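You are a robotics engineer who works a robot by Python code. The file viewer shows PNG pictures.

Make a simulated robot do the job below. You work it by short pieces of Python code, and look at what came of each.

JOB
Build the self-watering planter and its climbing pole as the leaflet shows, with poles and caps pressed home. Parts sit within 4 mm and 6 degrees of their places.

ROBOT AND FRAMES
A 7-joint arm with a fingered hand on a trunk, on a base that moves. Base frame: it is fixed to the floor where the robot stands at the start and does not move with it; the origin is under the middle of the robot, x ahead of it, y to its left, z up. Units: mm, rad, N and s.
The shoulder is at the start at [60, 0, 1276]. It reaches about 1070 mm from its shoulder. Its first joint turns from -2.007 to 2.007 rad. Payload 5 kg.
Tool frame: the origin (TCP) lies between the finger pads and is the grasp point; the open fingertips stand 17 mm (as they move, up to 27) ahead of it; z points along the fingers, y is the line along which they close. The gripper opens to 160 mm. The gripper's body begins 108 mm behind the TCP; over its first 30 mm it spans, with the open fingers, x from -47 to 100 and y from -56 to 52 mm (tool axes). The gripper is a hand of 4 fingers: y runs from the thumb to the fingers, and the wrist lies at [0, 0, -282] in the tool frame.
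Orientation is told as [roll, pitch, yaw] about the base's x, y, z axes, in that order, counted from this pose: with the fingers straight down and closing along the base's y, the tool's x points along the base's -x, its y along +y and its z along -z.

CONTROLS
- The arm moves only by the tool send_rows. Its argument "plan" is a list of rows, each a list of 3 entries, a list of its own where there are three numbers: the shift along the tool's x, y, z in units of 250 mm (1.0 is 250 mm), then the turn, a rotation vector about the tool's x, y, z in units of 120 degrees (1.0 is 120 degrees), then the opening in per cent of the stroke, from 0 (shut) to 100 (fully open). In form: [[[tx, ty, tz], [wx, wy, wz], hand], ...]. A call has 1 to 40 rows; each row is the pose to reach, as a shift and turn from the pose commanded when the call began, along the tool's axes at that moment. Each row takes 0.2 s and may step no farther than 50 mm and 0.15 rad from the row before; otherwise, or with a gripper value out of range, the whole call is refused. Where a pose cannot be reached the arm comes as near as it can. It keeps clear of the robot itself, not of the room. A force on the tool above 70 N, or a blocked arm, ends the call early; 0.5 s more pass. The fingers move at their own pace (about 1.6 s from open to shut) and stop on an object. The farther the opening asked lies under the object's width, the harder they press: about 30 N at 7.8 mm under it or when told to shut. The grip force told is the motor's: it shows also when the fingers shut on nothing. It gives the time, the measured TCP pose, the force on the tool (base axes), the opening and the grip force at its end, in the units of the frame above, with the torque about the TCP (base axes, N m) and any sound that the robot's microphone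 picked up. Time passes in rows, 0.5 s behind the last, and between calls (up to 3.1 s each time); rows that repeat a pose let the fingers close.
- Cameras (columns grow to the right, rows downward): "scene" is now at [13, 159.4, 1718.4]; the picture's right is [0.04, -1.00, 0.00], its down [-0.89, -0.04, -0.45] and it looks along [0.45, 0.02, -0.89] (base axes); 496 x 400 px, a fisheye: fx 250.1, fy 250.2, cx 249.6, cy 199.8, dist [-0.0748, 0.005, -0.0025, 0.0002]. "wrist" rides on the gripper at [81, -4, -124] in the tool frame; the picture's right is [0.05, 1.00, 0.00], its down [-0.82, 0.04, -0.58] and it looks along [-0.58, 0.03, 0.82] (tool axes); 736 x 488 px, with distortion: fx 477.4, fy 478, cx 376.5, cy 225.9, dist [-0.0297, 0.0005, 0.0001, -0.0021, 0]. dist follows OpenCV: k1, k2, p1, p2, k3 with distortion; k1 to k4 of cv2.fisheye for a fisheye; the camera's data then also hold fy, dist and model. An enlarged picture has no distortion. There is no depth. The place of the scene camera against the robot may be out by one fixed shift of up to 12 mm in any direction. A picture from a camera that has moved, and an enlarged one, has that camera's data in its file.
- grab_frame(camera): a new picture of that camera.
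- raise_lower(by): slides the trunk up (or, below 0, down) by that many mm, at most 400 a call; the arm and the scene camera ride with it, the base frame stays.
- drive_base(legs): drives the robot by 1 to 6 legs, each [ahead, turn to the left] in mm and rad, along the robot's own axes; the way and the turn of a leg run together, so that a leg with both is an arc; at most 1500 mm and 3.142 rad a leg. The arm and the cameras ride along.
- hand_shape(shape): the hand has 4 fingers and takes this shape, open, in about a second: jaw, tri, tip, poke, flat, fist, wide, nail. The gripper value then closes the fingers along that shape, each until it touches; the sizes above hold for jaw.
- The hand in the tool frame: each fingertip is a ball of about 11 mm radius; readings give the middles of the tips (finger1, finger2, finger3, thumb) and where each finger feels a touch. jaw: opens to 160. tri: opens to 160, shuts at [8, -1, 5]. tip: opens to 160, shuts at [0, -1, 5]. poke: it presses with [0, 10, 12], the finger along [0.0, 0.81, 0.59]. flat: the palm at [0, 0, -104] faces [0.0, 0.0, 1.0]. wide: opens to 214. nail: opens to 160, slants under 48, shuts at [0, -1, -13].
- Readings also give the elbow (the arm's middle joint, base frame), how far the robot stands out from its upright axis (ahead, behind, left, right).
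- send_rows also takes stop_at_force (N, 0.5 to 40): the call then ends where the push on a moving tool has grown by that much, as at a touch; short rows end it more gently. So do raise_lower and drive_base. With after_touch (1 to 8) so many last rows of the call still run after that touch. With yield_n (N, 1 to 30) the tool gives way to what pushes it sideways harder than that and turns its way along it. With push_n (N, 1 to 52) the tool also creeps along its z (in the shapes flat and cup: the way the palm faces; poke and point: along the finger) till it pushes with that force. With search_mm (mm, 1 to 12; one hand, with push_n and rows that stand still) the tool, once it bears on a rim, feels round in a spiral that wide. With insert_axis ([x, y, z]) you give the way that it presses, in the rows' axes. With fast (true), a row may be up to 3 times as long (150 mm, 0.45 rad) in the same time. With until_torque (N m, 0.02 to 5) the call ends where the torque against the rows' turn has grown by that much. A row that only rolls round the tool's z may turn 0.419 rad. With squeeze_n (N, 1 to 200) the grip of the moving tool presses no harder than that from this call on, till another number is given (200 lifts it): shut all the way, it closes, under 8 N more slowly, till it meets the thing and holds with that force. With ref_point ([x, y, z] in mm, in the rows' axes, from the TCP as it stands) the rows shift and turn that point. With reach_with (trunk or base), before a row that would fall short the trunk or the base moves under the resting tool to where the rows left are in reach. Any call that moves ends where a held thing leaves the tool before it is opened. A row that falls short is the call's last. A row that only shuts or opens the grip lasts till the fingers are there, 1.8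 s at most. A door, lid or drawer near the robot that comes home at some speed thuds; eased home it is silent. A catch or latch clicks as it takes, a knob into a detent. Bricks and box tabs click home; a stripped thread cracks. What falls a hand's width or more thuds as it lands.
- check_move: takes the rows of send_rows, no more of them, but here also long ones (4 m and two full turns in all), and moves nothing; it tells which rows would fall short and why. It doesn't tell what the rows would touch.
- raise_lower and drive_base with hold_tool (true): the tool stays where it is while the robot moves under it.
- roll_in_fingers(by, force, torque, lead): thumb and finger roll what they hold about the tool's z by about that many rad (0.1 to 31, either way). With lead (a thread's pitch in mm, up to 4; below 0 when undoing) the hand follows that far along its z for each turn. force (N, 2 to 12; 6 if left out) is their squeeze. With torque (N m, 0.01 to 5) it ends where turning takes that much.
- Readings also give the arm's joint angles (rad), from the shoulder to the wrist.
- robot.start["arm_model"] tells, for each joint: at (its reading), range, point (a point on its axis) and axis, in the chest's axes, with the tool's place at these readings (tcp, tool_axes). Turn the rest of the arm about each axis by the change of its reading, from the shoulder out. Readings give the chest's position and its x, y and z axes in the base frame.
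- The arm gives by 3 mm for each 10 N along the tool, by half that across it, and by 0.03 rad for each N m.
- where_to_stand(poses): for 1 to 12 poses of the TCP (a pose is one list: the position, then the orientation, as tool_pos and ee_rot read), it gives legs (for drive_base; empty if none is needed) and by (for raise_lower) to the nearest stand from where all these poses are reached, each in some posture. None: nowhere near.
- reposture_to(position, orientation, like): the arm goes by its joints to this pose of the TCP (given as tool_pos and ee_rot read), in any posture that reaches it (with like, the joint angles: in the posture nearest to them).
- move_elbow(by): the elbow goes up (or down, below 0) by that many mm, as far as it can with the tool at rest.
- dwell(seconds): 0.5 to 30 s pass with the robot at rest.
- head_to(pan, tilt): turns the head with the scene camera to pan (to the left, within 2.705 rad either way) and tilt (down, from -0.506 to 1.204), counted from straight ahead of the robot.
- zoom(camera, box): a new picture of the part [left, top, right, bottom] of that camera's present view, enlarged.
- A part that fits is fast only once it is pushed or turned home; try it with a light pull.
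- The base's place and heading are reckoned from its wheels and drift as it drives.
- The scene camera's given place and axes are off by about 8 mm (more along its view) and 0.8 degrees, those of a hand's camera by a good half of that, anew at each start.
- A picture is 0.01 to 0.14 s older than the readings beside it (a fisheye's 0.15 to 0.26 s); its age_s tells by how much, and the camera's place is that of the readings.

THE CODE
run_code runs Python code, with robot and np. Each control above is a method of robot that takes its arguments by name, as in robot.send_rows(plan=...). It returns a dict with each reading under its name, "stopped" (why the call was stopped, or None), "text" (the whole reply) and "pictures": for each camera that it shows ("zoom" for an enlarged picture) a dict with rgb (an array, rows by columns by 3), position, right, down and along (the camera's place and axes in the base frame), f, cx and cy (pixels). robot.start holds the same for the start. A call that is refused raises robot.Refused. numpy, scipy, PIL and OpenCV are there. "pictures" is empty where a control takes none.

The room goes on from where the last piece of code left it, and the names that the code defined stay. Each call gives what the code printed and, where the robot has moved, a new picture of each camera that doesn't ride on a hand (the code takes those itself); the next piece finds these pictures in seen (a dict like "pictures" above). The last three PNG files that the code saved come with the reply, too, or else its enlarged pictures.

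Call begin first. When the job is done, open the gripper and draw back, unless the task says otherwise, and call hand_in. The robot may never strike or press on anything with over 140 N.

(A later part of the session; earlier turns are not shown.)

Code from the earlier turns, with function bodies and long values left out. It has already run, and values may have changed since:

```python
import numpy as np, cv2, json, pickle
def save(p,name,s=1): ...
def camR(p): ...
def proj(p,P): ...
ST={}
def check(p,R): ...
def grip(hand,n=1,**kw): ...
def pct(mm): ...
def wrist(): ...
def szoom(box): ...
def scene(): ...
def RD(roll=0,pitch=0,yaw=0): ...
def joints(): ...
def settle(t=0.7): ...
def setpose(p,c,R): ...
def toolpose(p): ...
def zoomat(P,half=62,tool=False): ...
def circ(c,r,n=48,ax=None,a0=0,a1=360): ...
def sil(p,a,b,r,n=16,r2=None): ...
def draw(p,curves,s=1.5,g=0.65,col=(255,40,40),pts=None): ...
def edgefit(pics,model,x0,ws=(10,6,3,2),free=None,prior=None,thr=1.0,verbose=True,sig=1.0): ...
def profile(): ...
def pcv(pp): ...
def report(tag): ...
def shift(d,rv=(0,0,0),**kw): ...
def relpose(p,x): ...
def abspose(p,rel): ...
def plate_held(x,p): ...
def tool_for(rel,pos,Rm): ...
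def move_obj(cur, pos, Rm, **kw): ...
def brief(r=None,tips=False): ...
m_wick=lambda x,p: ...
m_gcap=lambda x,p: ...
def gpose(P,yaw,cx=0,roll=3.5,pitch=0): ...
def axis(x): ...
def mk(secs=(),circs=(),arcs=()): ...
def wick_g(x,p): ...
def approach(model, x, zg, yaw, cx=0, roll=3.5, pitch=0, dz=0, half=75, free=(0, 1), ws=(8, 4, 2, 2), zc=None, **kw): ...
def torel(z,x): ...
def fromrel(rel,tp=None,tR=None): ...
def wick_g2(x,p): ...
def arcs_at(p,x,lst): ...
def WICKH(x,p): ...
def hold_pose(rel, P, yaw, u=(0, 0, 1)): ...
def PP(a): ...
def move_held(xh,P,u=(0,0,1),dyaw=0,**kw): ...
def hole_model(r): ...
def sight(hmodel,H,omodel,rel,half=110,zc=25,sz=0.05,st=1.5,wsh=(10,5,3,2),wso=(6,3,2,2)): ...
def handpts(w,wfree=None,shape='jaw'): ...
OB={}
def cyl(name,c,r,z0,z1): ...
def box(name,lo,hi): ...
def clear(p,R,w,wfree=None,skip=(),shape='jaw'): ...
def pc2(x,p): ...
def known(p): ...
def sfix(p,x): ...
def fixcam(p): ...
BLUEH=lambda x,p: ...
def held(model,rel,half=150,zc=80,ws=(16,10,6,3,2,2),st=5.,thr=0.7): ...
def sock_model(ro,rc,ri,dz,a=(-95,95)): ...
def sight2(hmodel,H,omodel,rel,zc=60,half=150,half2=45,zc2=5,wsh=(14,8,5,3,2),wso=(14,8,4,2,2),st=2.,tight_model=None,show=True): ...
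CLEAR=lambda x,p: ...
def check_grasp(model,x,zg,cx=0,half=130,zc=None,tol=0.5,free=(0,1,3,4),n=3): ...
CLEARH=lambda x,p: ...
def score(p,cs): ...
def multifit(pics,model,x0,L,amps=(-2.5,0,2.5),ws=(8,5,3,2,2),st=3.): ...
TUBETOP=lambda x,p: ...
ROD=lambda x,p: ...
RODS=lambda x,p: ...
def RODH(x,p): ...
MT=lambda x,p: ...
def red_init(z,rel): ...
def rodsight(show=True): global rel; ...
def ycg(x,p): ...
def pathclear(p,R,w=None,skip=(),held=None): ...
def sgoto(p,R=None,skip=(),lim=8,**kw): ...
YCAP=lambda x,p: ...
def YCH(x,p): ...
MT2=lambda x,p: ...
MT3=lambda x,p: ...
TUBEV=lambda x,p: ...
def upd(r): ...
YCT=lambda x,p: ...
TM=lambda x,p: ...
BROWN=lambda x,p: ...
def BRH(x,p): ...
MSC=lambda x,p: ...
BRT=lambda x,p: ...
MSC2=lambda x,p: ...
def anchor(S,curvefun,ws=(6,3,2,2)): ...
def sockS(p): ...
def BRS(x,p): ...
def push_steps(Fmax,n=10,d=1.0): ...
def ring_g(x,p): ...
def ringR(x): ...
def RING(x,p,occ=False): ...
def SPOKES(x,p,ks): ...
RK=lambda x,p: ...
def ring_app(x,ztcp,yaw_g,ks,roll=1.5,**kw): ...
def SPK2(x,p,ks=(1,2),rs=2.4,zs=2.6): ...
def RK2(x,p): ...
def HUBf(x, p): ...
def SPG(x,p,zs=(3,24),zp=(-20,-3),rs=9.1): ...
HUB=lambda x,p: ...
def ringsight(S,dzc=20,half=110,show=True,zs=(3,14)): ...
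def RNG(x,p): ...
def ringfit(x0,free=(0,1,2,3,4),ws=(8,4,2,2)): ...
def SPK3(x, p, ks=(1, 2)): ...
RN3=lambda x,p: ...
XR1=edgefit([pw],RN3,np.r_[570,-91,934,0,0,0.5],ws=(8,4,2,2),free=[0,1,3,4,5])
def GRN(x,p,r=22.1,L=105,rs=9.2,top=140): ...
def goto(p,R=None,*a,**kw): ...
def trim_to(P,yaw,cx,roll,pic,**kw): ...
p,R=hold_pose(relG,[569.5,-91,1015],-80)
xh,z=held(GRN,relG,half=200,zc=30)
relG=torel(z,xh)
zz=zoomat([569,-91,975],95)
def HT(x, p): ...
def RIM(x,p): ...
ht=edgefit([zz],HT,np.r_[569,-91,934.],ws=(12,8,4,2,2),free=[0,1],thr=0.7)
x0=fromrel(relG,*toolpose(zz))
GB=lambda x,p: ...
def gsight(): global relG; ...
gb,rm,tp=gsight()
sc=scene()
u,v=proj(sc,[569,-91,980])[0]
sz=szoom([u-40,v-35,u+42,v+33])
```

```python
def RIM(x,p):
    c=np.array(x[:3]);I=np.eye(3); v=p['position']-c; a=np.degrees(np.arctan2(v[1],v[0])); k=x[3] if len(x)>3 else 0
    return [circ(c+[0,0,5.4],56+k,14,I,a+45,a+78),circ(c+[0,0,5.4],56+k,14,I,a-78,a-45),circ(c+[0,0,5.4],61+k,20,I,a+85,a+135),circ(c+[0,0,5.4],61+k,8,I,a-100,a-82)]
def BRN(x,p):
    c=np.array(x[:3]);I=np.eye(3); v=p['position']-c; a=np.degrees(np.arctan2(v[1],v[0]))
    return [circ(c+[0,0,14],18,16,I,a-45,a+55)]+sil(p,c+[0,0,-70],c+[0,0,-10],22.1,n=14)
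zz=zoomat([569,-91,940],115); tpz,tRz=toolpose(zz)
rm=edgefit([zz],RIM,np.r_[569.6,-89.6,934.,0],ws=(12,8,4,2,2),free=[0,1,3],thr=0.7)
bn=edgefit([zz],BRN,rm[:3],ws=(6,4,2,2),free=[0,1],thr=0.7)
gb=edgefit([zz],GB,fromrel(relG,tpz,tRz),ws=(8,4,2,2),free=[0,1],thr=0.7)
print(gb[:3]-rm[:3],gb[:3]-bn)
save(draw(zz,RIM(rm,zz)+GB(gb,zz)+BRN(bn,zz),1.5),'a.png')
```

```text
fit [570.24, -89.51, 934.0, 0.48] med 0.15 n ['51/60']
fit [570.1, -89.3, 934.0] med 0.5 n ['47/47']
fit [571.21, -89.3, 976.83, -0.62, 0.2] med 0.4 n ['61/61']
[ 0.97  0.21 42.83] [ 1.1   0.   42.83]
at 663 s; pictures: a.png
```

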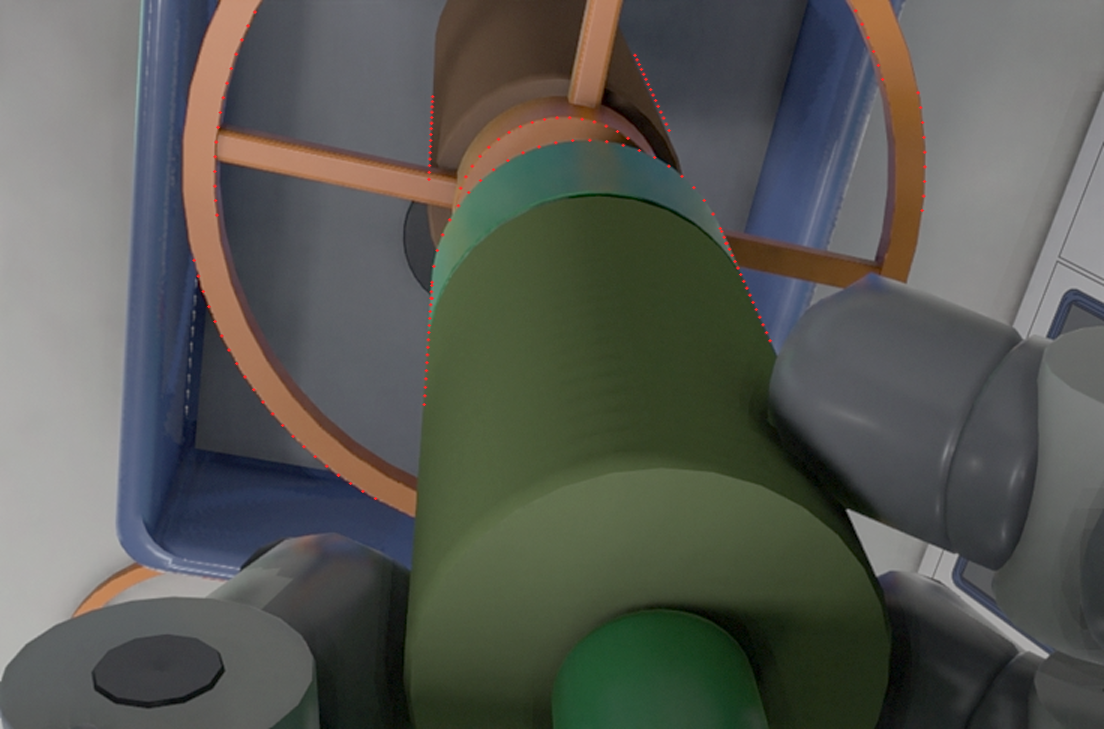

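```python
def gsight():
    global relG
    xh,z=held(GRN,relG,half=200,zc=30,ws=(8,4,2,2)); relG=torel(z,xh)
    zz=zoomat([569,-91,940],115); setpose(zz,z['position'],camR(z))
    rm=edgefit([zz],RIM,np.r_[569.6,-90,934.,0.48],ws=(14,8,4,2,2),free=[0,1],thr=0.7)
    gb=edgefit([zz],GB,xh,ws=(8,4,2,2),free=[0,1],thr=0.7)
    print(' base-ring',(gb[:3]-rm[:3]).round(2),'tilt',xh[3:5].round(2))
    save(draw(zz,RIM(rm,zz)+GB(gb,zz),1.5),'a.png')
    return gb,rm,toolpose(z)[0]
move_held(gb,[bn[0],bn[1]-0.1,973],tp=tpz,step=3,stop_at_force=3); settle(0.6); brief()
gb,rm,tp=gsight()
d=rm[:2]-gb[:2]
if np.linalg.norm(d)<1.2:
    r=goto(ST['p']+[d[0],d[1],-12],ST['R'],step=2,quiet=True,stop_at_force=3); brief(); settle(0.5); brief(tips=True)
    gb,rm,tp=gsight()
```

```text
t=664.3 pos=[567.3, -98.9, 1067.6] rpy=[3.8, 0.4, -80.4] F=[0.2, 0.1, -0.6] M=[0.02, -0.02, -0.02] w=31.2 ff=12.7 stop=None {'stops so far': '1, the hardest at 77 N'}
fit [567.87, -89.98, 973.99, 0.44, 0.14] med 0.49 n ['152/154']
fit [569.24, -89.53, 934.0, 0.48] med 0.25 n ['52/60']
fit [568.0, -89.97, 973.99, 0.44, 0.14] med 0.39 n ['61/61']
 base-ring [-1.24 -0.44 39.99] tilt [0.44 0.14]
at 664 s; pictures: scene, a.png
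```

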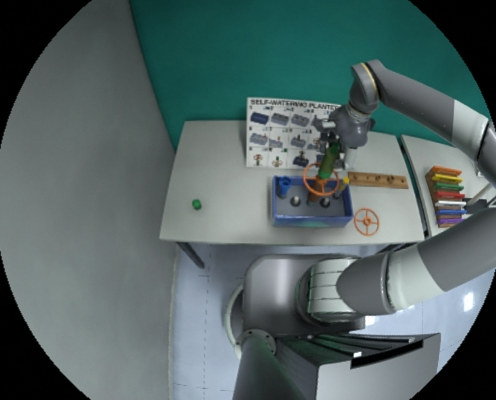

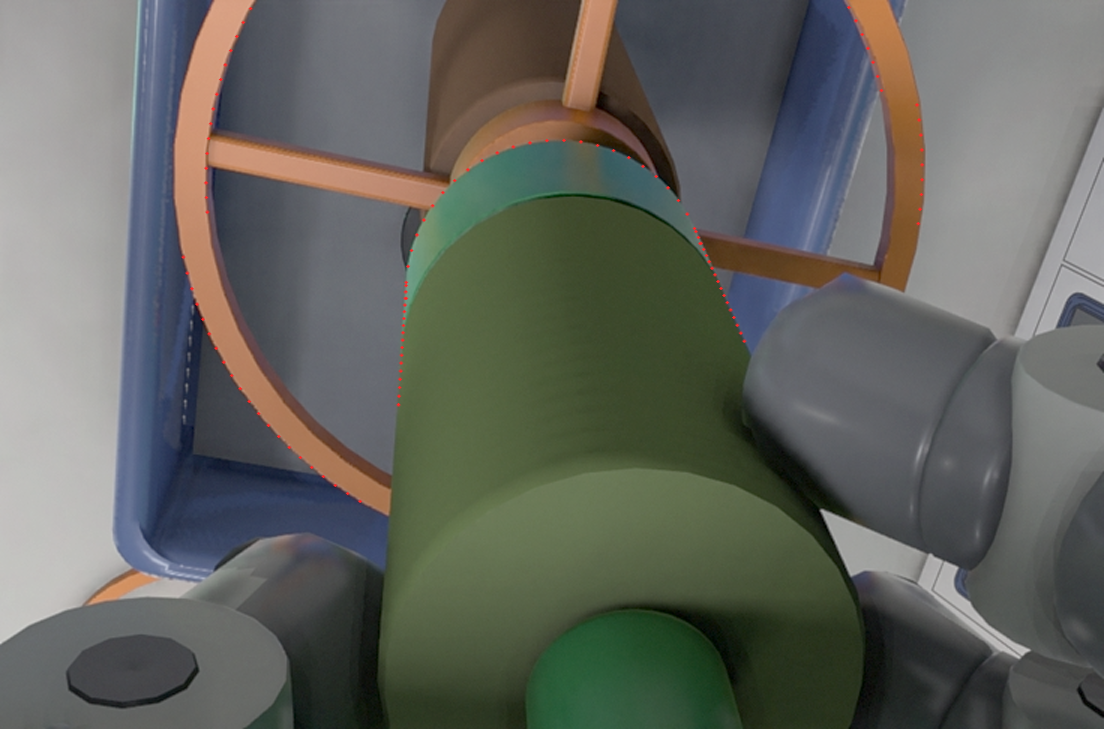

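```python
shift([1.0,0.4,-1.5]); settle(0.5); gb,rm,tp=gsight()
d=rm[:2]-gb[:2]
if np.linalg.norm(d)<1.2:
    r=goto(ST['p']+[d[0],d[1],-11],ST['R'],step=2,quiet=True,stop_at_force=3); brief(); settle(0.5); brief(tips=True)
    gb,rm,tp=gsight()
```

```text
fit [569.14, -91.66, 971.34, 0.51, 0.21] med 0.48 n ['150/154']
fit [568.97, -90.85, 934.0, 0.48] med 0.35 n ['51/60']
fit [569.27, -91.6, 971.34, 0.51, 0.21] med 0.43 n ['61/61']
 base-ring [ 0.29 -0.75 37.34] tilt [0.51 0.21]
t=667.0 pos=[569.9, -98.8, 1054.7] rpy=[3.7, 0.4, -80.4] F=[-0.2, 1.1, -0.9] M=[-0.06, 0.02, -0.01] w=31.2 ff=12.8 stop=None {'stops so far': '1, the hardest at 77 N'}
t=667.5 pos=[570.0, -99.2, 1054.8] rpy=[3.7, 0.4, -80.4] F=[-0.2, 0.2, -0.7] M=[-0.01, 0.01, 0.02] w=31.2 ff=12.5 stop=None tips=[[29.9, 22.5, 6.0], [-0.4, 30.2, 6.8], [-30.2, 18.7, 4.1], [0.1, -28.9, 4.2]] {'touch': [[24.2, 17.0, 6.3], [3.4, 22.2, 6.8], None, [4.4, -19.0, 5.4]], 'stops so far': '1, the hardest at 77 N'}
fit [570.09, -89.95, 960.77, 0.7, 0.12] med 0.51 n ['150/154']
fit [569.78, -89.61, 934.0, 0.48] med 0.29 n ['53/60']
fit [570.22, -89.89, 960.77, 0.7, 0.12] med 0.35 n ['57/61']
 base-ring [ 0.44 -0.28 26.77] tilt [0.7  0.12]
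at 668 s; pictures: scene, a.png
```

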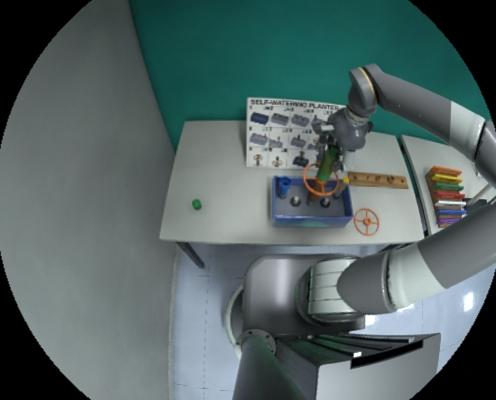

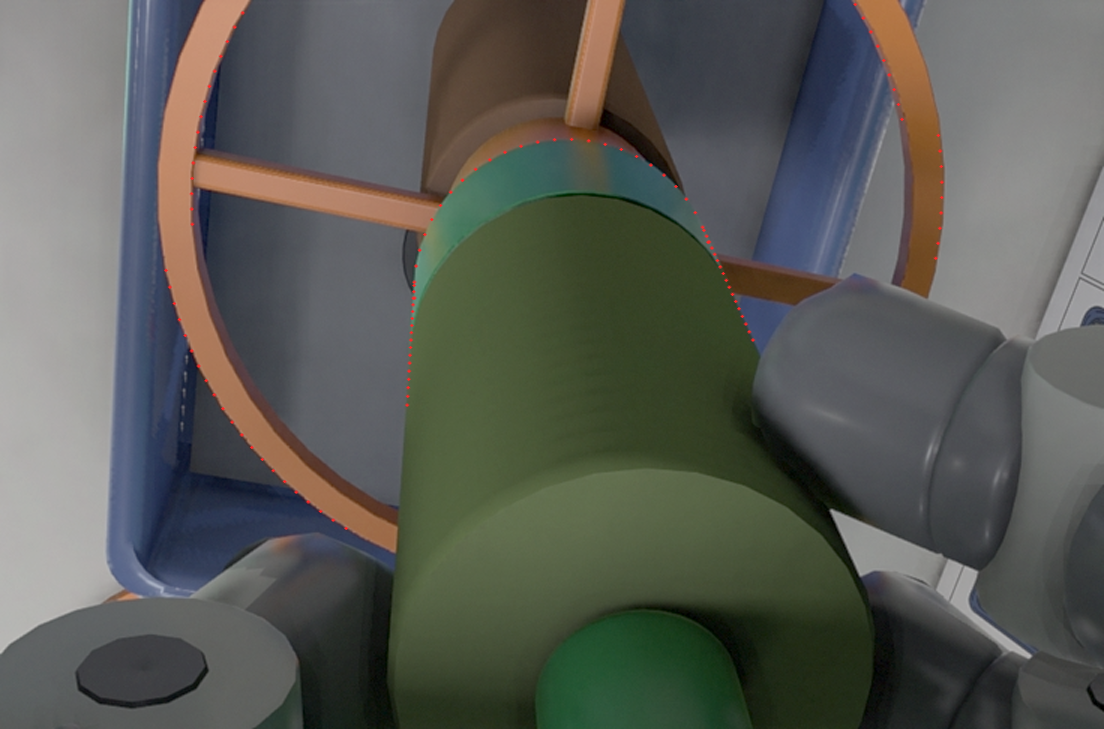

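```python
g2=gb.copy(); g2[3:5]*=0.7
move_held(g2,[gb[0]-0.2,gb[1]+0.1,gb[2]-2],tp=tp,step=2,stop_at_force=3); settle(0.5); brief()
r=goto(ST['p']+[0,0,-14],ST['R'],step=1.5,quiet=True,stop_at_force=3.5); brief(); settle(0.5); brief(tips=True)
gb,rm,tp=gsight()
```

```text
t=668.7 pos=[568.8, -99.1, 1051.3] rpy=[4.2, 0.5, -80.4] F=[-0.4, -0.7, -0.5] M=[-0.02, 0.03, 0.01] w=31.2 ff=12.9 stop=None {'stops so far': '1, the hardest at 77 N'}
   >> t 671.3 {'heard': 'snap'}
t=671.3 pos=[567.8, -100.8, 1041.3] rpy=[4.2, 0.6, -80.4] F=[-1.4, -1.5, 2.8] M=[-0.01, 0.08, -0.02] w=31.1 ff=15.0 stop=stopped in row 10: the force on the tool changed by as much as was asked; the commanded pose now lies on the row's line, as far along as the tool got {'heard': 'snap', 'stops so far': '1, the hardest at 77 N'}
t=671.3 pos=[567.8, -100.8, 1041.3] rpy=[4.2, 0.6, -80.4] F=[-1.4, -1.5, 2.8] M=[-0.01, 0.08, -0.02] w=31.1 ff=15.0 stop=stopped in row 10: the force on the tool changed by as much as was asked; the commanded pose now lies on the row's line, as far along as the tool got {'heard': 'snap', 'stops so far': '1, the hardest at 77 N'}
t=671.8 pos=[567.6, -100.4, 1041.2] rpy=[4.2, 0.6, -80.4] F=[-0.4, -2.0, 0.6] M=[-0.02, 0.07, 0.01] w=31.1 ff=17.3 stop=None tips=[[29.5, 22.3, 5.0], [-0.1, 30.2, 6.1], [-30.2, 17.0, 4.5], [-0.2, -28.7, 4.3]] {'touch': [[23.8, 16.6, 5.1], [3.2, 22.6, 6.5], None, [3.8, -18.7, 5.3]], 'stops so far': '1, the hardest at 77 N'}
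fit [568.77, -90.18, 948.24, 0.39, -0.45] med 0.54 n ['151/154']
fit [569.01, -89.7, 934.0, 0.48] med 0.25 n ['54/60']
fit [568.92, -90.18, 948.24, 0.39, -0.45] med 0.29 n ['58/61']
 base-ring [-0.09 -0.48 14.24] tilt [ 0.39 -0.45]
at 672 s; pictures: scene, a.png
```

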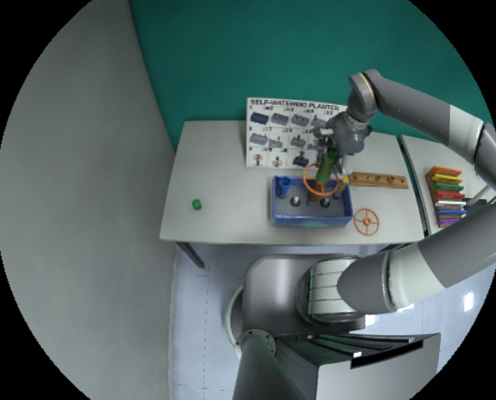

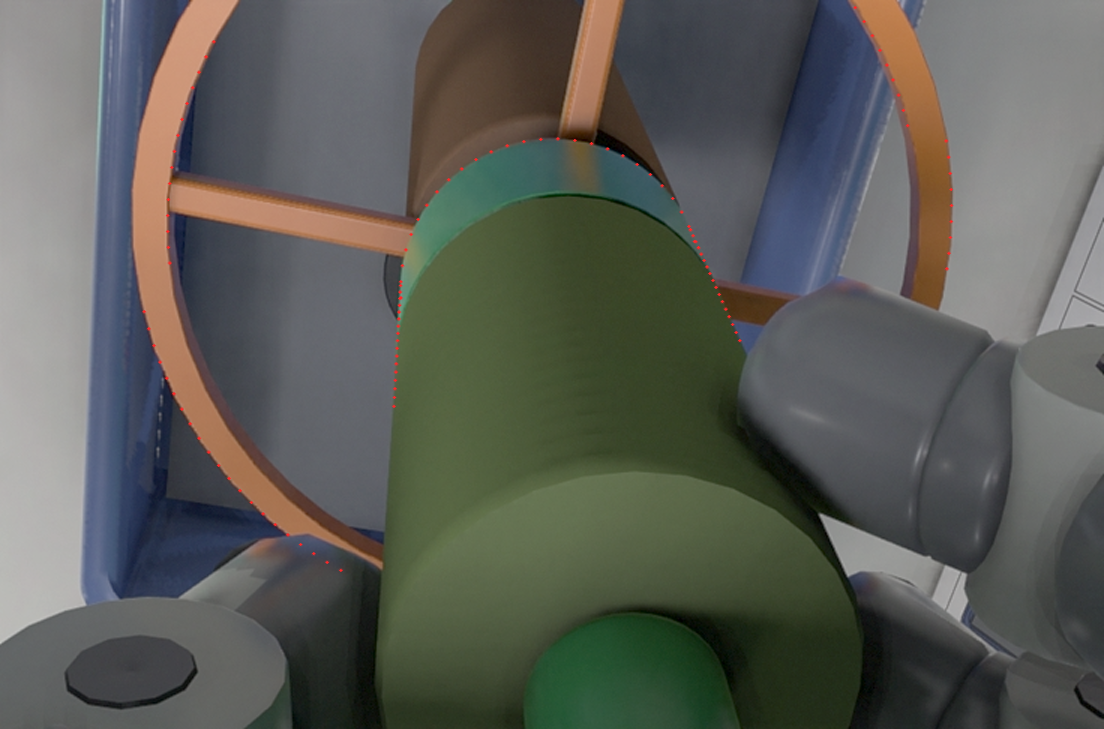

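```python
shift([-0.1,-0.8,-0.3]); settle(0.5); brief()
n=push_steps(8,n=7,d=1.0)
gb,rm,tp=gsight()
```

```text
t=672.8 pos=[567.5, -100.7, 1041.1] rpy=[4.3, 0.6, -80.4] F=[-0.3, -1.1, 2.6] M=[-0.04, 0.03, 0.01] w=31.0 ff=17.3 stop=None {'stops so far': '1, the hardest at 77 N'}
t=673.8 pos=[568.8, -100.6, 1042.1] rpy=[4.4, 0.7, -80.4] F=[0.9, -1.1, 5.6] M=[-0.01, -0.03, -0.04] w=31.0 ff=18.0 stop=None {'stops so far': '1, the hardest at 77 N'}
t=674.5 pos=[569.0, -100.5, 1042.0] rpy=[4.4, 0.7, -80.4] F=[0.4, -1.2, 5.5] M=[0.02, -0.01, -0.06] w=31.0 ff=17.9 stop=None {'stops so far': '1, the hardest at 77 N'}
t=675.3 pos=[569.0, -100.3, 1041.9] rpy=[4.4, 0.7, -80.4] F=[-0.1, -2.8, 8.5] M=[0.04, 0.01, 0.0] w=30.9 ff=18.3 stop=None {'stops so far': '1, the hardest at 77 N'}
fit [569.96, -90.64, 948.06, 0.41, -0.45] med 0.52 n ['151/154']
fit [570.08, -90.24, 934.0, 0.48] med 0.38 n ['54/60']
fit [570.08, -90.63, 948.06, 0.41, -0.45] med 0.4 n ['59/61']
 base-ring [ 0.   -0.4  14.06] tilt [ 0.41 -0.45]
at 675 s; pictures: scene, a.png
```

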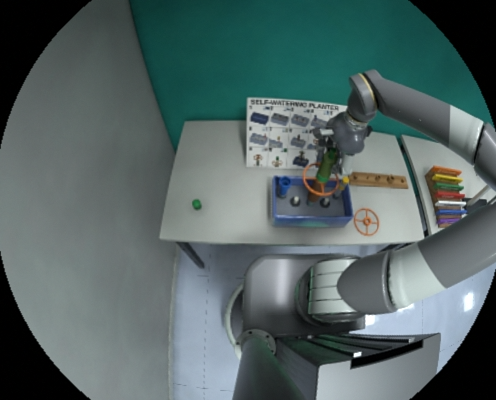

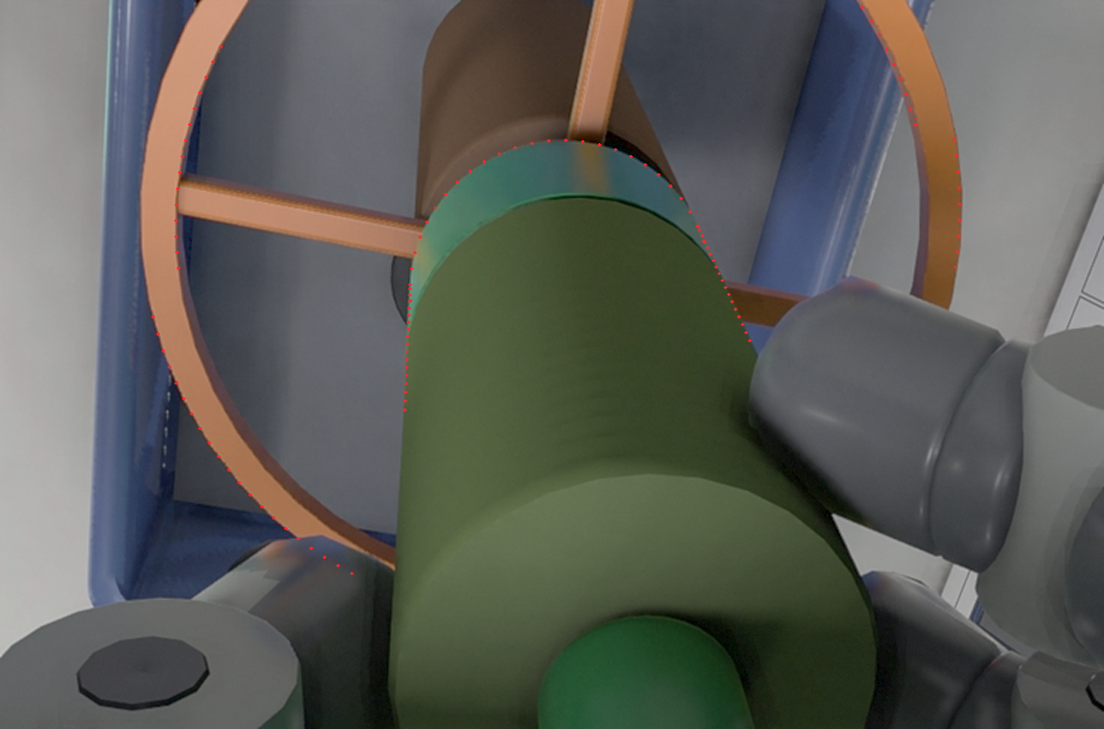

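```python
shift([0,-0.3,2.2]); settle(0.5); brief()
grip(pct(50),n=2); grip(pct(66),n=2); settle(0.5); brief(tips=True)
goto(ST['p']+[0,0,25],ST['R'],step=8,quiet=True); settle(0.5); brief()
z=zoomat([569,-91,1010],200)
XG2=edgefit([z],GRN,np.r_[569.3,-90.5,948,0,0],ws=(12,8,4,2,2),free=[0,1,3,4])
save(draw(z,GRN(XG2,z),1.5),'a.png')
goto(ST['p']+[0,0,70],ST['R'],step=20,quiet=True); settle(0.5); brief()
sc=scene(); u,v=proj(sc,[569,-91,950])[0]; sz=szoom([u-42,v-44,u+42,v+40]); save(sz,'b.png',1.8)
```

```text
t=676.2 pos=[569.0, -100.5, 1042.0] rpy=[4.4, 0.7, -80.4] F=[-0.5, -1.5, 5.8] M=[0.04, 0.01, -0.01] w=30.9 ff=17.6 stop=None {'stops so far': '1, the hardest at 77 N'}
t=678.1 pos=[569.1, -100.6, 1041.9] rpy=[4.3, 0.7, -80.4] F=[-0.1, -0.3, 0.4] M=[0.05, 0.03, -0.01] w=49.6 ff=0.0 stop=None tips=[[30.0, 34.9, 6.4], [-0.4, 34.4, 6.3], [-30.5, 35.8, 5.8], [-0.5, -38.8, 4.3]] {'stops so far': '1, the hardest at 77 N'}
t=679.1 pos=[569.1, -100.6, 1041.9] rpy=[4.3, 0.7, -80.4] F=[0.0, 0.1, 0.2] M=[0.02, 0.0, -0.01] w=65.1 ff=0.1 stop=None tips=[[30.4, 43.3, 5.9], [0.0, 43.2, 6.7], [-29.7, 42.5, 6.1], [-0.1, -45.3, 3.8]] {'stops so far': '1, the hardest at 77 N'}
t=679.6 pos=[569.1, -100.6, 1041.9] rpy=[4.3, 0.7, -80.4] F=[-0.3, 0.1, 0.0] M=[-0.01, 0.04, 0.0] w=65.1 ff=0.0 stop=None tips=[[30.4, 43.3, 5.9], [0.0, 43.2, 6.7], [-29.7, 42.5, 6.1], [-0.1, -45.3, 3.8]] {'stops so far': '1, the hardest at 77 N'}
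t=681.3 pos=[568.2, -101.6, 1066.1] rpy=[4.2, 0.7, -80.4] F=[0.2, 0.1, -0.5] M=[-0.01, -0.01, -0.03] w=65.2 ff=0.1 stop=None {'stops so far': '1, the hardest at 77 N'}
fit [569.21, -91.44, 948.0, 0.42, -0.55] med 0.56 n ['152/154']
t=683.0 pos=[566.8, -98.3, 1133.4] rpy=[4.2, 0.7, -80.4] F=[-0.1, -0.2, 0.0] M=[0.0, 0.0, -0.01] w=65.2 ff=0.0 stop=None {'stops so far': '1, the hardest at 77 N'}
at 683 s; pictures: scene, a.png, b.png
```

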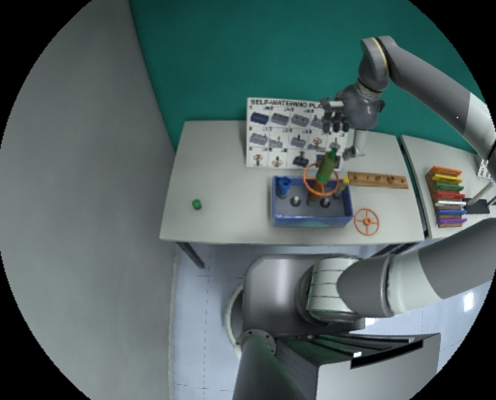

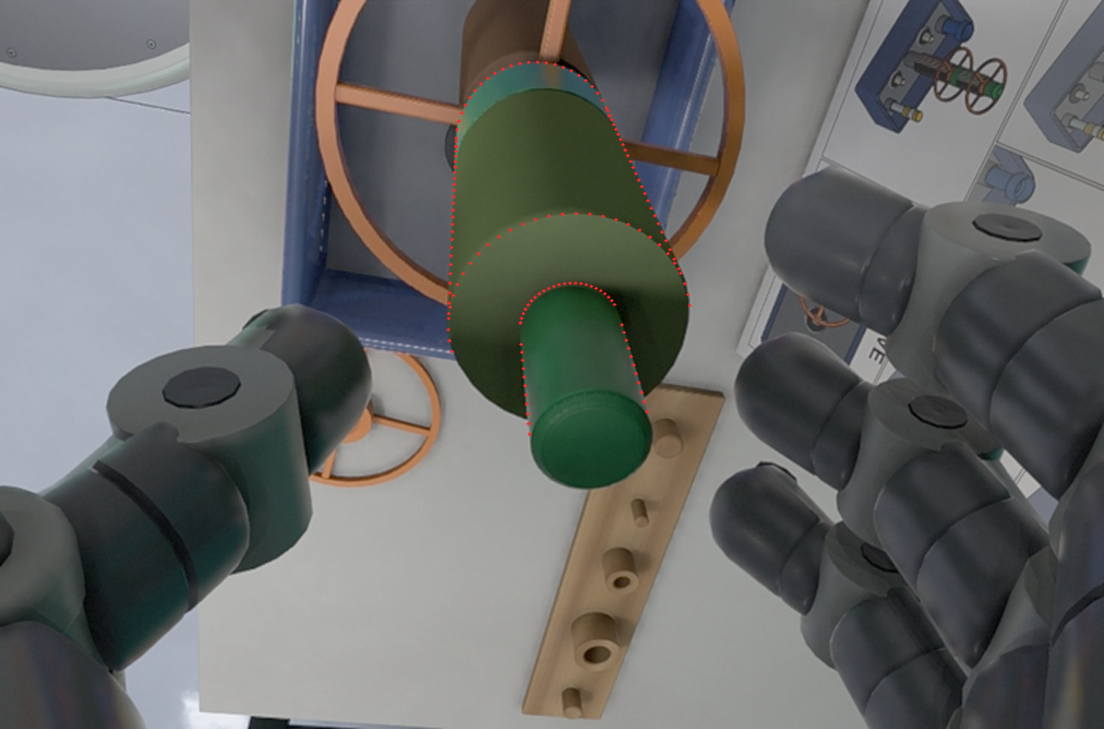

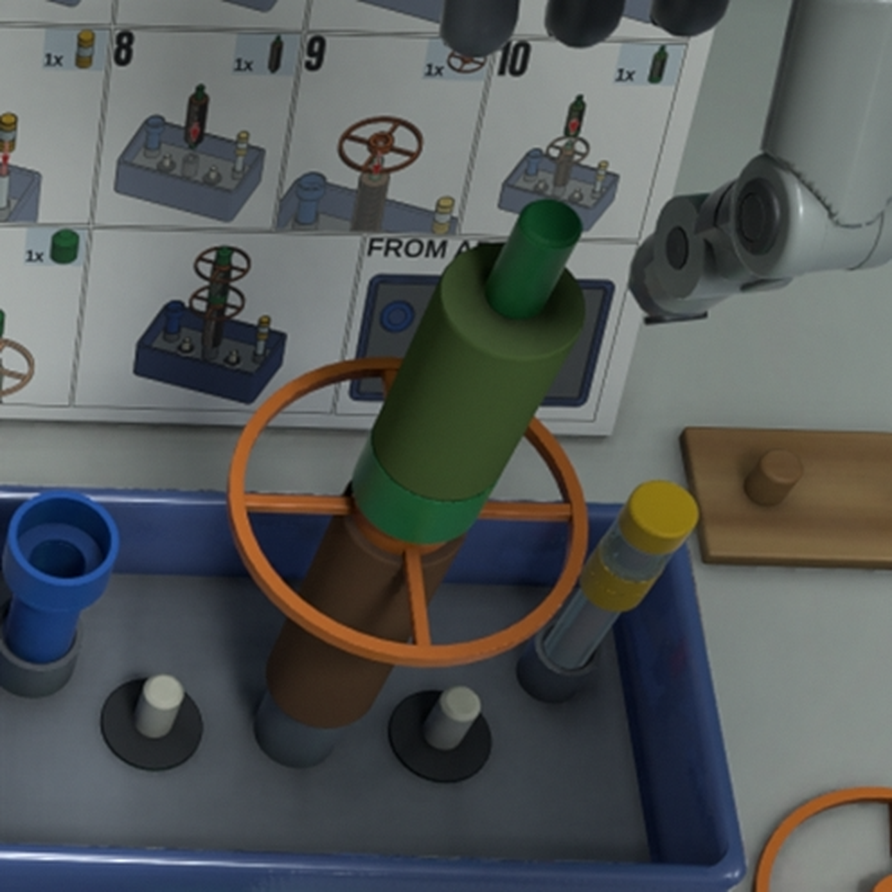

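```python
OB.pop('green');OB.pop('greenS')
cyl('pole2',[569.7,-91.5],23,948,1054); cyl('pole2S',[570,-92],10,1053,1090)
box('rack',[680,-640,720],[760,-240,732]) if False else None
print({k:(v[0],np.round(v[1]).tolist(),np.round(v[2]).tolist()) for k,v in OB.items()})
for yw in (-53,-143,37,127):
    R=RD(1.5,0,yw); p=np.array([510.2,-347.1,720])
    print(yw,clear(p,R,46,160,('table',),'tip'),check(p,R)[:50].replace('\n',' '))
for yw in (-45,-135):
    for zz_ in (1130,1055): print(yw,zz_,check([570,-91,zz_],RD(2,0,yw))[:50].replace('\n',' '))
```

```text
{'sockC': ('c', [568.0, -93.0], 17), 'sockR': ('c', [599.0, -201.0], 14.0), 'sockL': ('c', [597.0, 16.0], 18.0), 'wallF': ('b', [483.0, -244.0, 720.0], [492.0, 58.0, 818.0]), 'wallB': ('b', [644.0, -244.0, 720.0], [653.0, 58.0, 818.0]), 'wallR': ('b', [483.0, -244.0, 720.0], [653.0, -234.0, 818.0]), 'wallL': ('b', [483.0, 48.0, 720.0], [653.0, 58.0, 818.0]), 'wickL': ('c', [568.0, -35.0], 8), 'blue': ('c', [597.0, 16.0], 21), 'wickR': ('c', [568.0, -151.0], 8), 'leaf0': ('b', [750.0, -265.0, 720.0], [945.0, 160.0, 760.0]), 'leaf1': ('b', [774.0, -265.0, 720.0], [945.0, 160.0, 795.0]), 'leaf2': ('b', [798.0, -265.0, 720.0], [945.0, 160.0, 830.0]), 'leaf3': ('b', [822.0, -265.0, 720.0], [945.0, 160.0, 865.0]), 'leaf4': ('b', [846.0, -265.0, 720.0], [945.0, 160.0, 900.0]), 'leaf5': ('b', [870.0, -265.0, 720.0], [945.0, 160.0, 935.0]), 'leaf6': ('b', [894.0, -265.0, 720.0], [945.0, 160.0, 970.0]), 'leaf7': ('b', [918.0, -265.0, 720.0], [945.0, 160.0, 1005.0]), 'clear': ('c', [599.0, -201.0], 13), 'gcap': ('c', [561.0, 345.0], 17), 'table': ('b', [420.0, -660.0, 600.0], [1030.0, 485.0, 720.0]), 'pole1': ('c', [569.0, -92.0], 22.0), 'pole1S': ('c', [569.0, -92.0], 9), 'ring1': ('c', [569.0, -91.0], 62), 'pole2': ('c', [570.0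, -92.0], 23), 'pole2S': ('c', [570.0, -92.0], 10)}
-53 [('wallR', -7.2), ('sockR', 33.1)] every row is in reach fingertips at the last pose,
-143 [('wallF', 34.6), ('wallR', 34.6)] every row is in reach fingertips at the last pose,
37 [('wallF', -1.7), ('wallR', -1.7)] every row is in reach fingertips at the last pose,
127 [('wallR', 44.4), ('wallF', 50.5)] every row is in reach fingertips at the last pose,
-45 1130 every row is in reach fingertips at the last pose,
-45 1055 every row is in reach fingertips at the last pose,
-135 1130 every row is in reach fingertips at the last pose,
-135 1055 every row is in reach fingertips at the last pose,
at 683 s; pictures: scene
```

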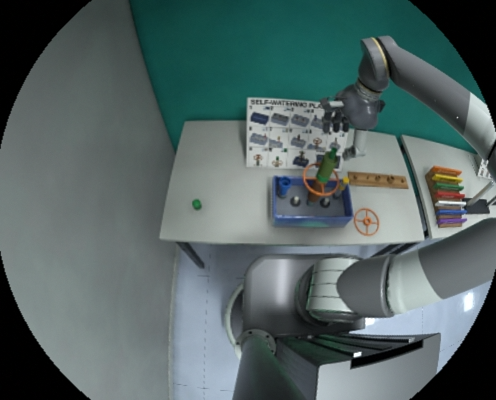

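```python
sgoto([560,-130,1150],RD(2,0,-85),quiet=True)
sgoto([520,-350,1130],RD(1.5,0,-115),quiet=True); joints()
sgoto([510,-347,950],RD(1.5,0,-143),quiet=True); joints()
upd(robot.hand_shape(shape='nail')); ST['hand']=100; grip(pct(45),n=3); brief(tips=True)
print([clear(np.array([510.2,-347.1,z_]),RD(1.5,0,-143),46,160,('table',),'tip') for z_ in (900,850,800,760)])
goto([510.2,-347.1,810],RD(1.5,0,-143),step=25,quiet=True,ok=True); settle(0.6); brief(); joints()
xr2=np.array([510.2,-347.1,720.2,0,0,-98.])
RN4=lambda x,p: RNG(x,p)+SPK3(x,p)
pw=wrist(); save(draw(pw,RN4(xr2,pw),1.5),'a.png')
```

```text
q [1.963, 0.857, 1.799, 1.909, -1.398, 1.801, -0.117] elbow [ 119. -322. 1406.] chest [ 134.1  -43.  1147.3]
q [1.881, 1.042, 1.515, 2.154, -1.602, 1.475, 0.696] elbow [ 129. -373. 1340.] chest [ 134.   -43.  1147.7]
t=690.6 pos=[510.2, -349.1, 950.2] rpy=[1.9, -0.5, -142.9] F=[0.0, 0.1, 0.1] M=[0.03, -0.05, 0.04] w=46.6 ff=0.1 stop=None tips=[[29.7, 123.1, -14.0], [-0.3, 32.3, -11.6], [-30.0, 123.8, -14.9], [-0.1, -35.1, -14.1]] {'stops so far': '1, the hardest at 77 N'}
t=690.6 pos=[510.2, -349.1, 950.2] rpy=[1.9, -0.5, -142.9] F=[0.0, 0.1, 0.1] M=[0.03, -0.05, 0.04] w=46.6 ff=0.1 stop=None tips=[[29.7, 123.1, -14.0], [-0.3, 32.3, -11.6], [-30.0, 123.8, -14.9], [-0.1, -35.1, -14.1]] {'stops so far': '1, the hardest at 77 N'}
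[[('wallF', 96.8), ('wallR', 96.8)], [('wallF', 67.7), ('wallR', 67.7)], [('wallF', 43.9), ('wallR', 43.9)], [('wallF', 34.6), ('wallR', 34.6)]]
t=692.9 pos=[511.3, -345.7, 810.6] rpy=[1.3, 0.1, -143.1] F=[0.1, 0.2, -0.2] M=[0.01, -0.0, 0.02] w=46.6 ff=0.1 stop=None {'stops so far': '1, the hardest at 77 N'}
q [1.768, 1.232, 1.227, 2.168, -1.843, 1.288, 0.89] elbow [ 156. -412. 1263.] chest [ 134.   -43.5 1149.5]
at 693 s; pictures: scene, a.png
```

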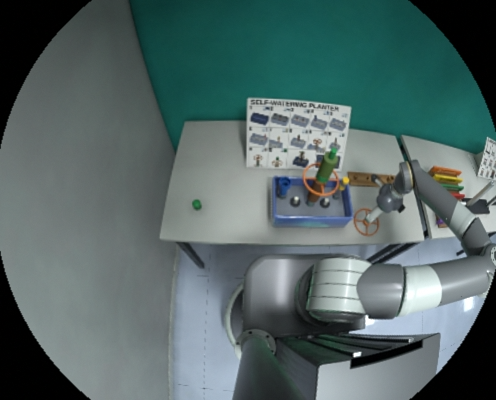

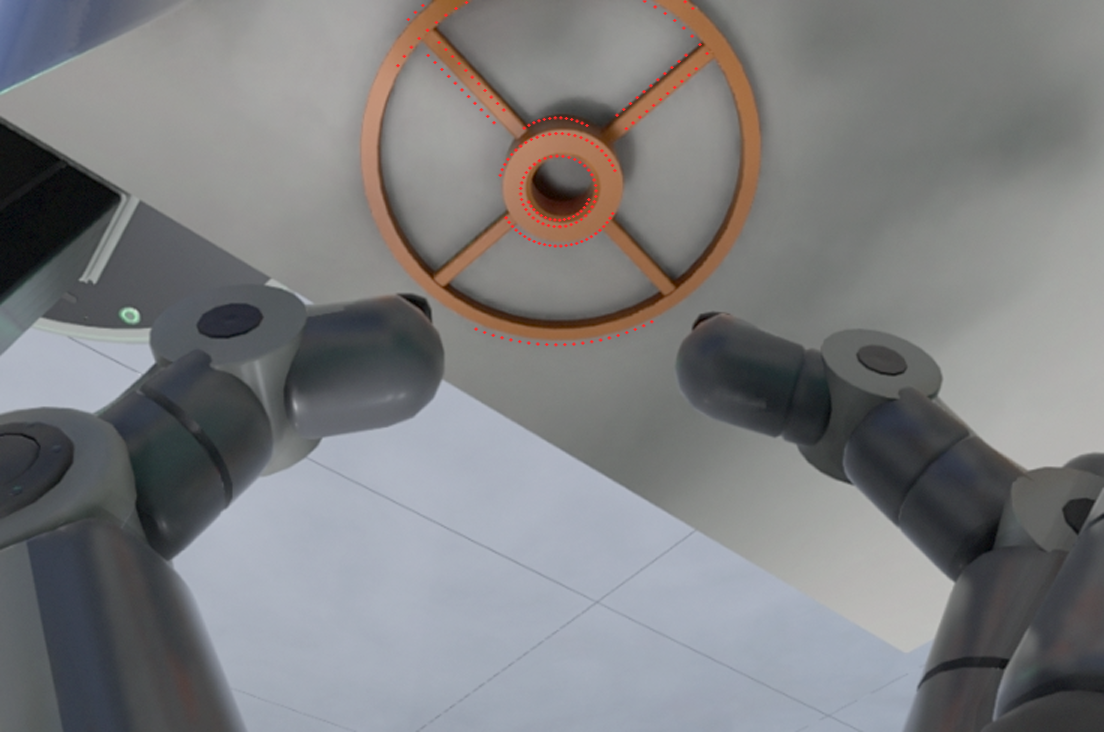

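```python
def ring_app2(x,ztcp,roll=1.4,ws=(10,6,4,2,2),**kw):
    assert ztcp>718
    pw=wrist(); x=edgefit([pw],RN4,x,ws=ws,free=[0,1,5]); tp,tR=toolpose(pw)
    R=RD(roll,0,x[5]-45); p=np.r_[x[:2],0]-R@np.array([0,-0.8,-13.4]); p[2]=ztcp; print(' move',(p-tp).round(1),'hub in tool',(tR.T@(x[:3]+[0,0,12]-tp)).round(2))
    r=goto(ST['p']+p-tp,R@tR.T@ST['R'],quiet=True,**kw); settle(0.5); brief(); return x
xr2=ring_app2(xr2,750,step=15,ok=True)
xr2=ring_app2(xr2,728,step=5,stop_at_force=3)
pw=wrist(); xr2=edgefit([pw],RN4,xr2,ws=(6,4,2,2),free=[0,1,5]); print(relpose(pw,xr2)[0]); save(draw(pw,RN4(xr2,pw),1.5),'a.png')
```

```text
fit [511.99, -347.4, 720.2, 0.0, 0.0, -97.71] med 0.43 n ['201/248']
 move [  1.   -2.8 -60.4] hub in tool [-1.11  0.03 78.21]
t=694.8 pos=[510.2, -348.5, 750.0] rpy=[1.6, 0.0, -142.5] F=[-0.2, -0.4, 0.1] M=[0.01, -0.0, 0.0] w=46.6 ff=0.0 stop=None {'stops so far': '1, the hardest at 77 N'}
fit [510.77, -347.15, 720.2, 0.0, 0.0, -98.01] med 0.53 n ['221/248']
 move [  1.2   0.3 -22.1] hub in tool [ 1.13 -1.17 17.84]
t=696.7 pos=[510.9, -348.3, 727.4] rpy=[1.5, 0.0, -143.0] F=[0.2, 0.2, -0.0] M=[-0.01, 0.03, 0.01] w=46.6 ff=0.0 stop=None {'stops so far': '1, the hardest at 77 N'}
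fit [511.26, -346.22, 720.2, 0.0, 0.0, -98.22] med 0.52 n ['208/248']
[ 1.22 -2.34  7.22]
at 697 s; pictures: scene, a.png
```

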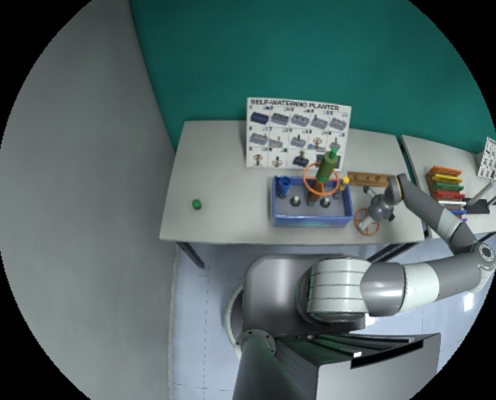

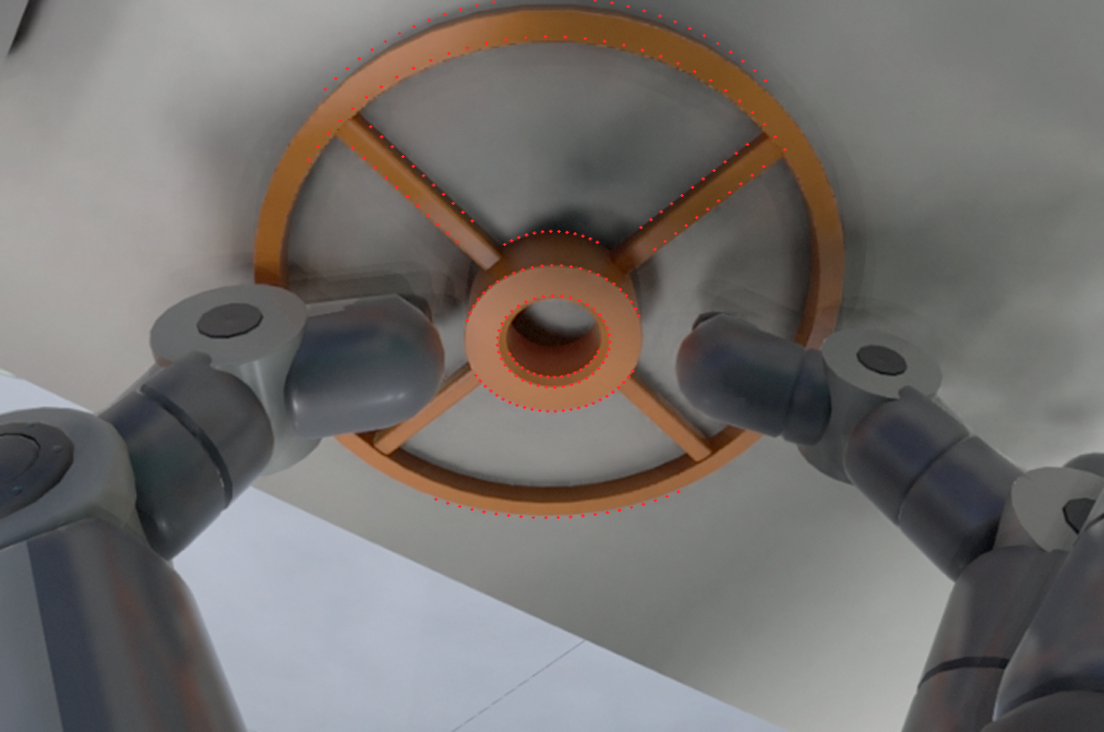

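```python
def RNG(x,p):
    c=np.array(x[:3]);R=ringR(x);T=lambda a:c+R@np.array(a,float)
    v=R.T@(p['position']-c); a=np.degrees(np.arctan2(v[1],v[0]))
    cs=[circ(T([0,0,5.4]),56.5,30,R,a-50,a+50),circ(T([0,0,0]),61.5,30,R,a-40,a+40),circ(T([0,0,5.4]),61.5,20,R,a+150,a+210)]
    return cs+HUB(x,p)
x3=edgefit([pw],RN4,xr2,ws=(8,6,4,2,2),free=[0,1,2,5]); rel=relpose(pw,x3)[0]; print(rel)
tp,tR=toolpose(pw); d=tR@np.array([rel[0],rel[1]+0.9,0]); d[2]=-(rel[2]-2.5); print(d)
r=goto(ST['p']+d,ST['R'],step=2,quiet=True,stop_at_force=2); settle(0.5); brief(tips=True)
pw=wrist(); x3=edgefit([pw],RN4,x3,ws=(8,6,4,2,2),free=[0,1,2,5]); print(relpose(pw,x3)[0]); save(draw(pw,RN4(x3,pw),1.5),'a.png')
```

```text
fit [510.64, -346.76, 719.09, 0.0, 0.0, -98.05] med 0.3 n ['239/248']
[ 0.4  -2.31  8.33]
[-0.53  1.37 -5.83]
t=698.3 pos=[511.8, -347.2, 722.6] rpy=[1.5, 0.0, -143.0] F=[-0.3, -0.1, -0.1] M=[-0.01, -0.02, -0.02] w=46.6 ff=0.1 stop=None tips=[[30.6, 124.7, -14.8], [-0.3, 32.3, -11.6], [-30.2, 125.3, -14.5], [-0.1, -35.1, -14.1]] {'stops so far': '1, the hardest at 77 N'}
fit [511.11, -347.97, 719.13, 0.0, 0.0, -98.07] med 0.27 n ['243/248']
[-1.22 -0.18  3.3 ]
at 698 s; pictures: scene, a.png
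```

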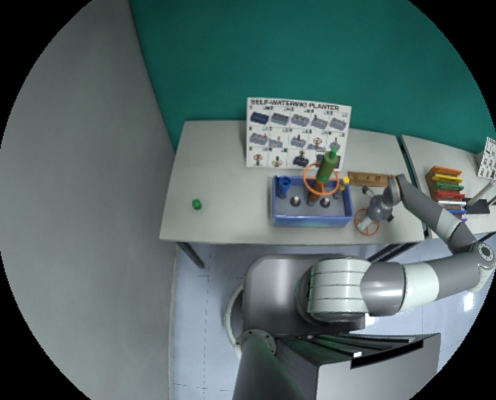

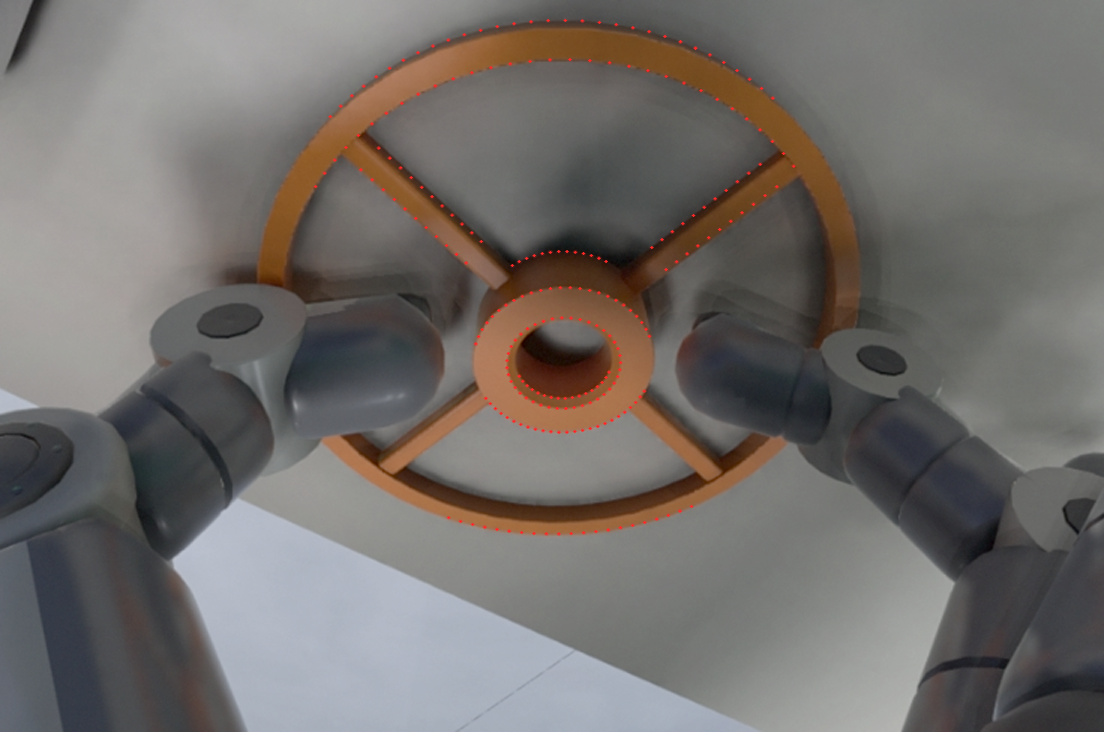

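```python
tp,tR=toolpose(pw); d=tR@np.array([-0.9,0.4,0]); d[2]=-2.0
shift(d); settle(0.5); brief()
for i in range(3):
    pw=wrist(); x3=edgefit([pw],RN4,x3,ws=(6,4,2,2),free=[0,1,2,5]); rel=relpose(pw,x3)[0]; print(rel)
    if ST['r']['mean force'][2]>0.6 or rel[2]<-0.3: break
    tp,tR=toolpose(pw); d=tR@np.array([0.6*rel[0],0.6*(rel[1]+0.7),0]); d[2]=-1.0
    shift(d); settle(0.5); brief(tips=True)
pw=wrist(); x3=edgefit([pw],RN4,x3,ws=(6,4,2,2),free=[0,1,2,5]); rel=relpose(pw,x3)[0]; print(rel)
save(draw(pw,RN4(x3,pw),1.5),'a.png')
```

```text
t=699.3 pos=[511.4, -347.3, 720.6] rpy=[1.5, 0.0, -143.0] F=[0.1, 0.1, -0.2] M=[0.05, 0.0, 0.03] w=46.6 ff=0.0 stop=None {'stops so far': '1, the hardest at 77 N'}
fit [510.83, -347.86, 719.35, 0.0, 0.0, -98.06] med 0.29 n ['244/248']
[-1.16 -0.24  1.16]
t=700.3 pos=[510.0, -347.7, 719.8] rpy=[1.3, 0.1, -143.1] F=[0.2, 0.1, 1.4] M=[0.07, 0.06, -0.01] w=46.6 ff=0.0 stop=None tips=[[30.6, 124.7, -14.8], [-0.3, 32.3, -11.6], [-30.2, 125.3, -14.5], [-0.5, -36.1, -13.9]] {'touch': [None, None, None, [-0.2, -58.8, -6.6]], 'stops so far': '1, the hardest at 77 N'}
fit [510.67, -348.06, 719.38, 0.0, 0.0, -97.69] med 0.29 n ['245/248']
[-0.22 -0.36  0.41]
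fit [510.67, -348.06, 719.39, 0.0, 0.0, -97.69] med 0.29 n ['245/248']
[-0.22 -0.36  0.4 ]
at 700 s; pictures: scene, a.png
```

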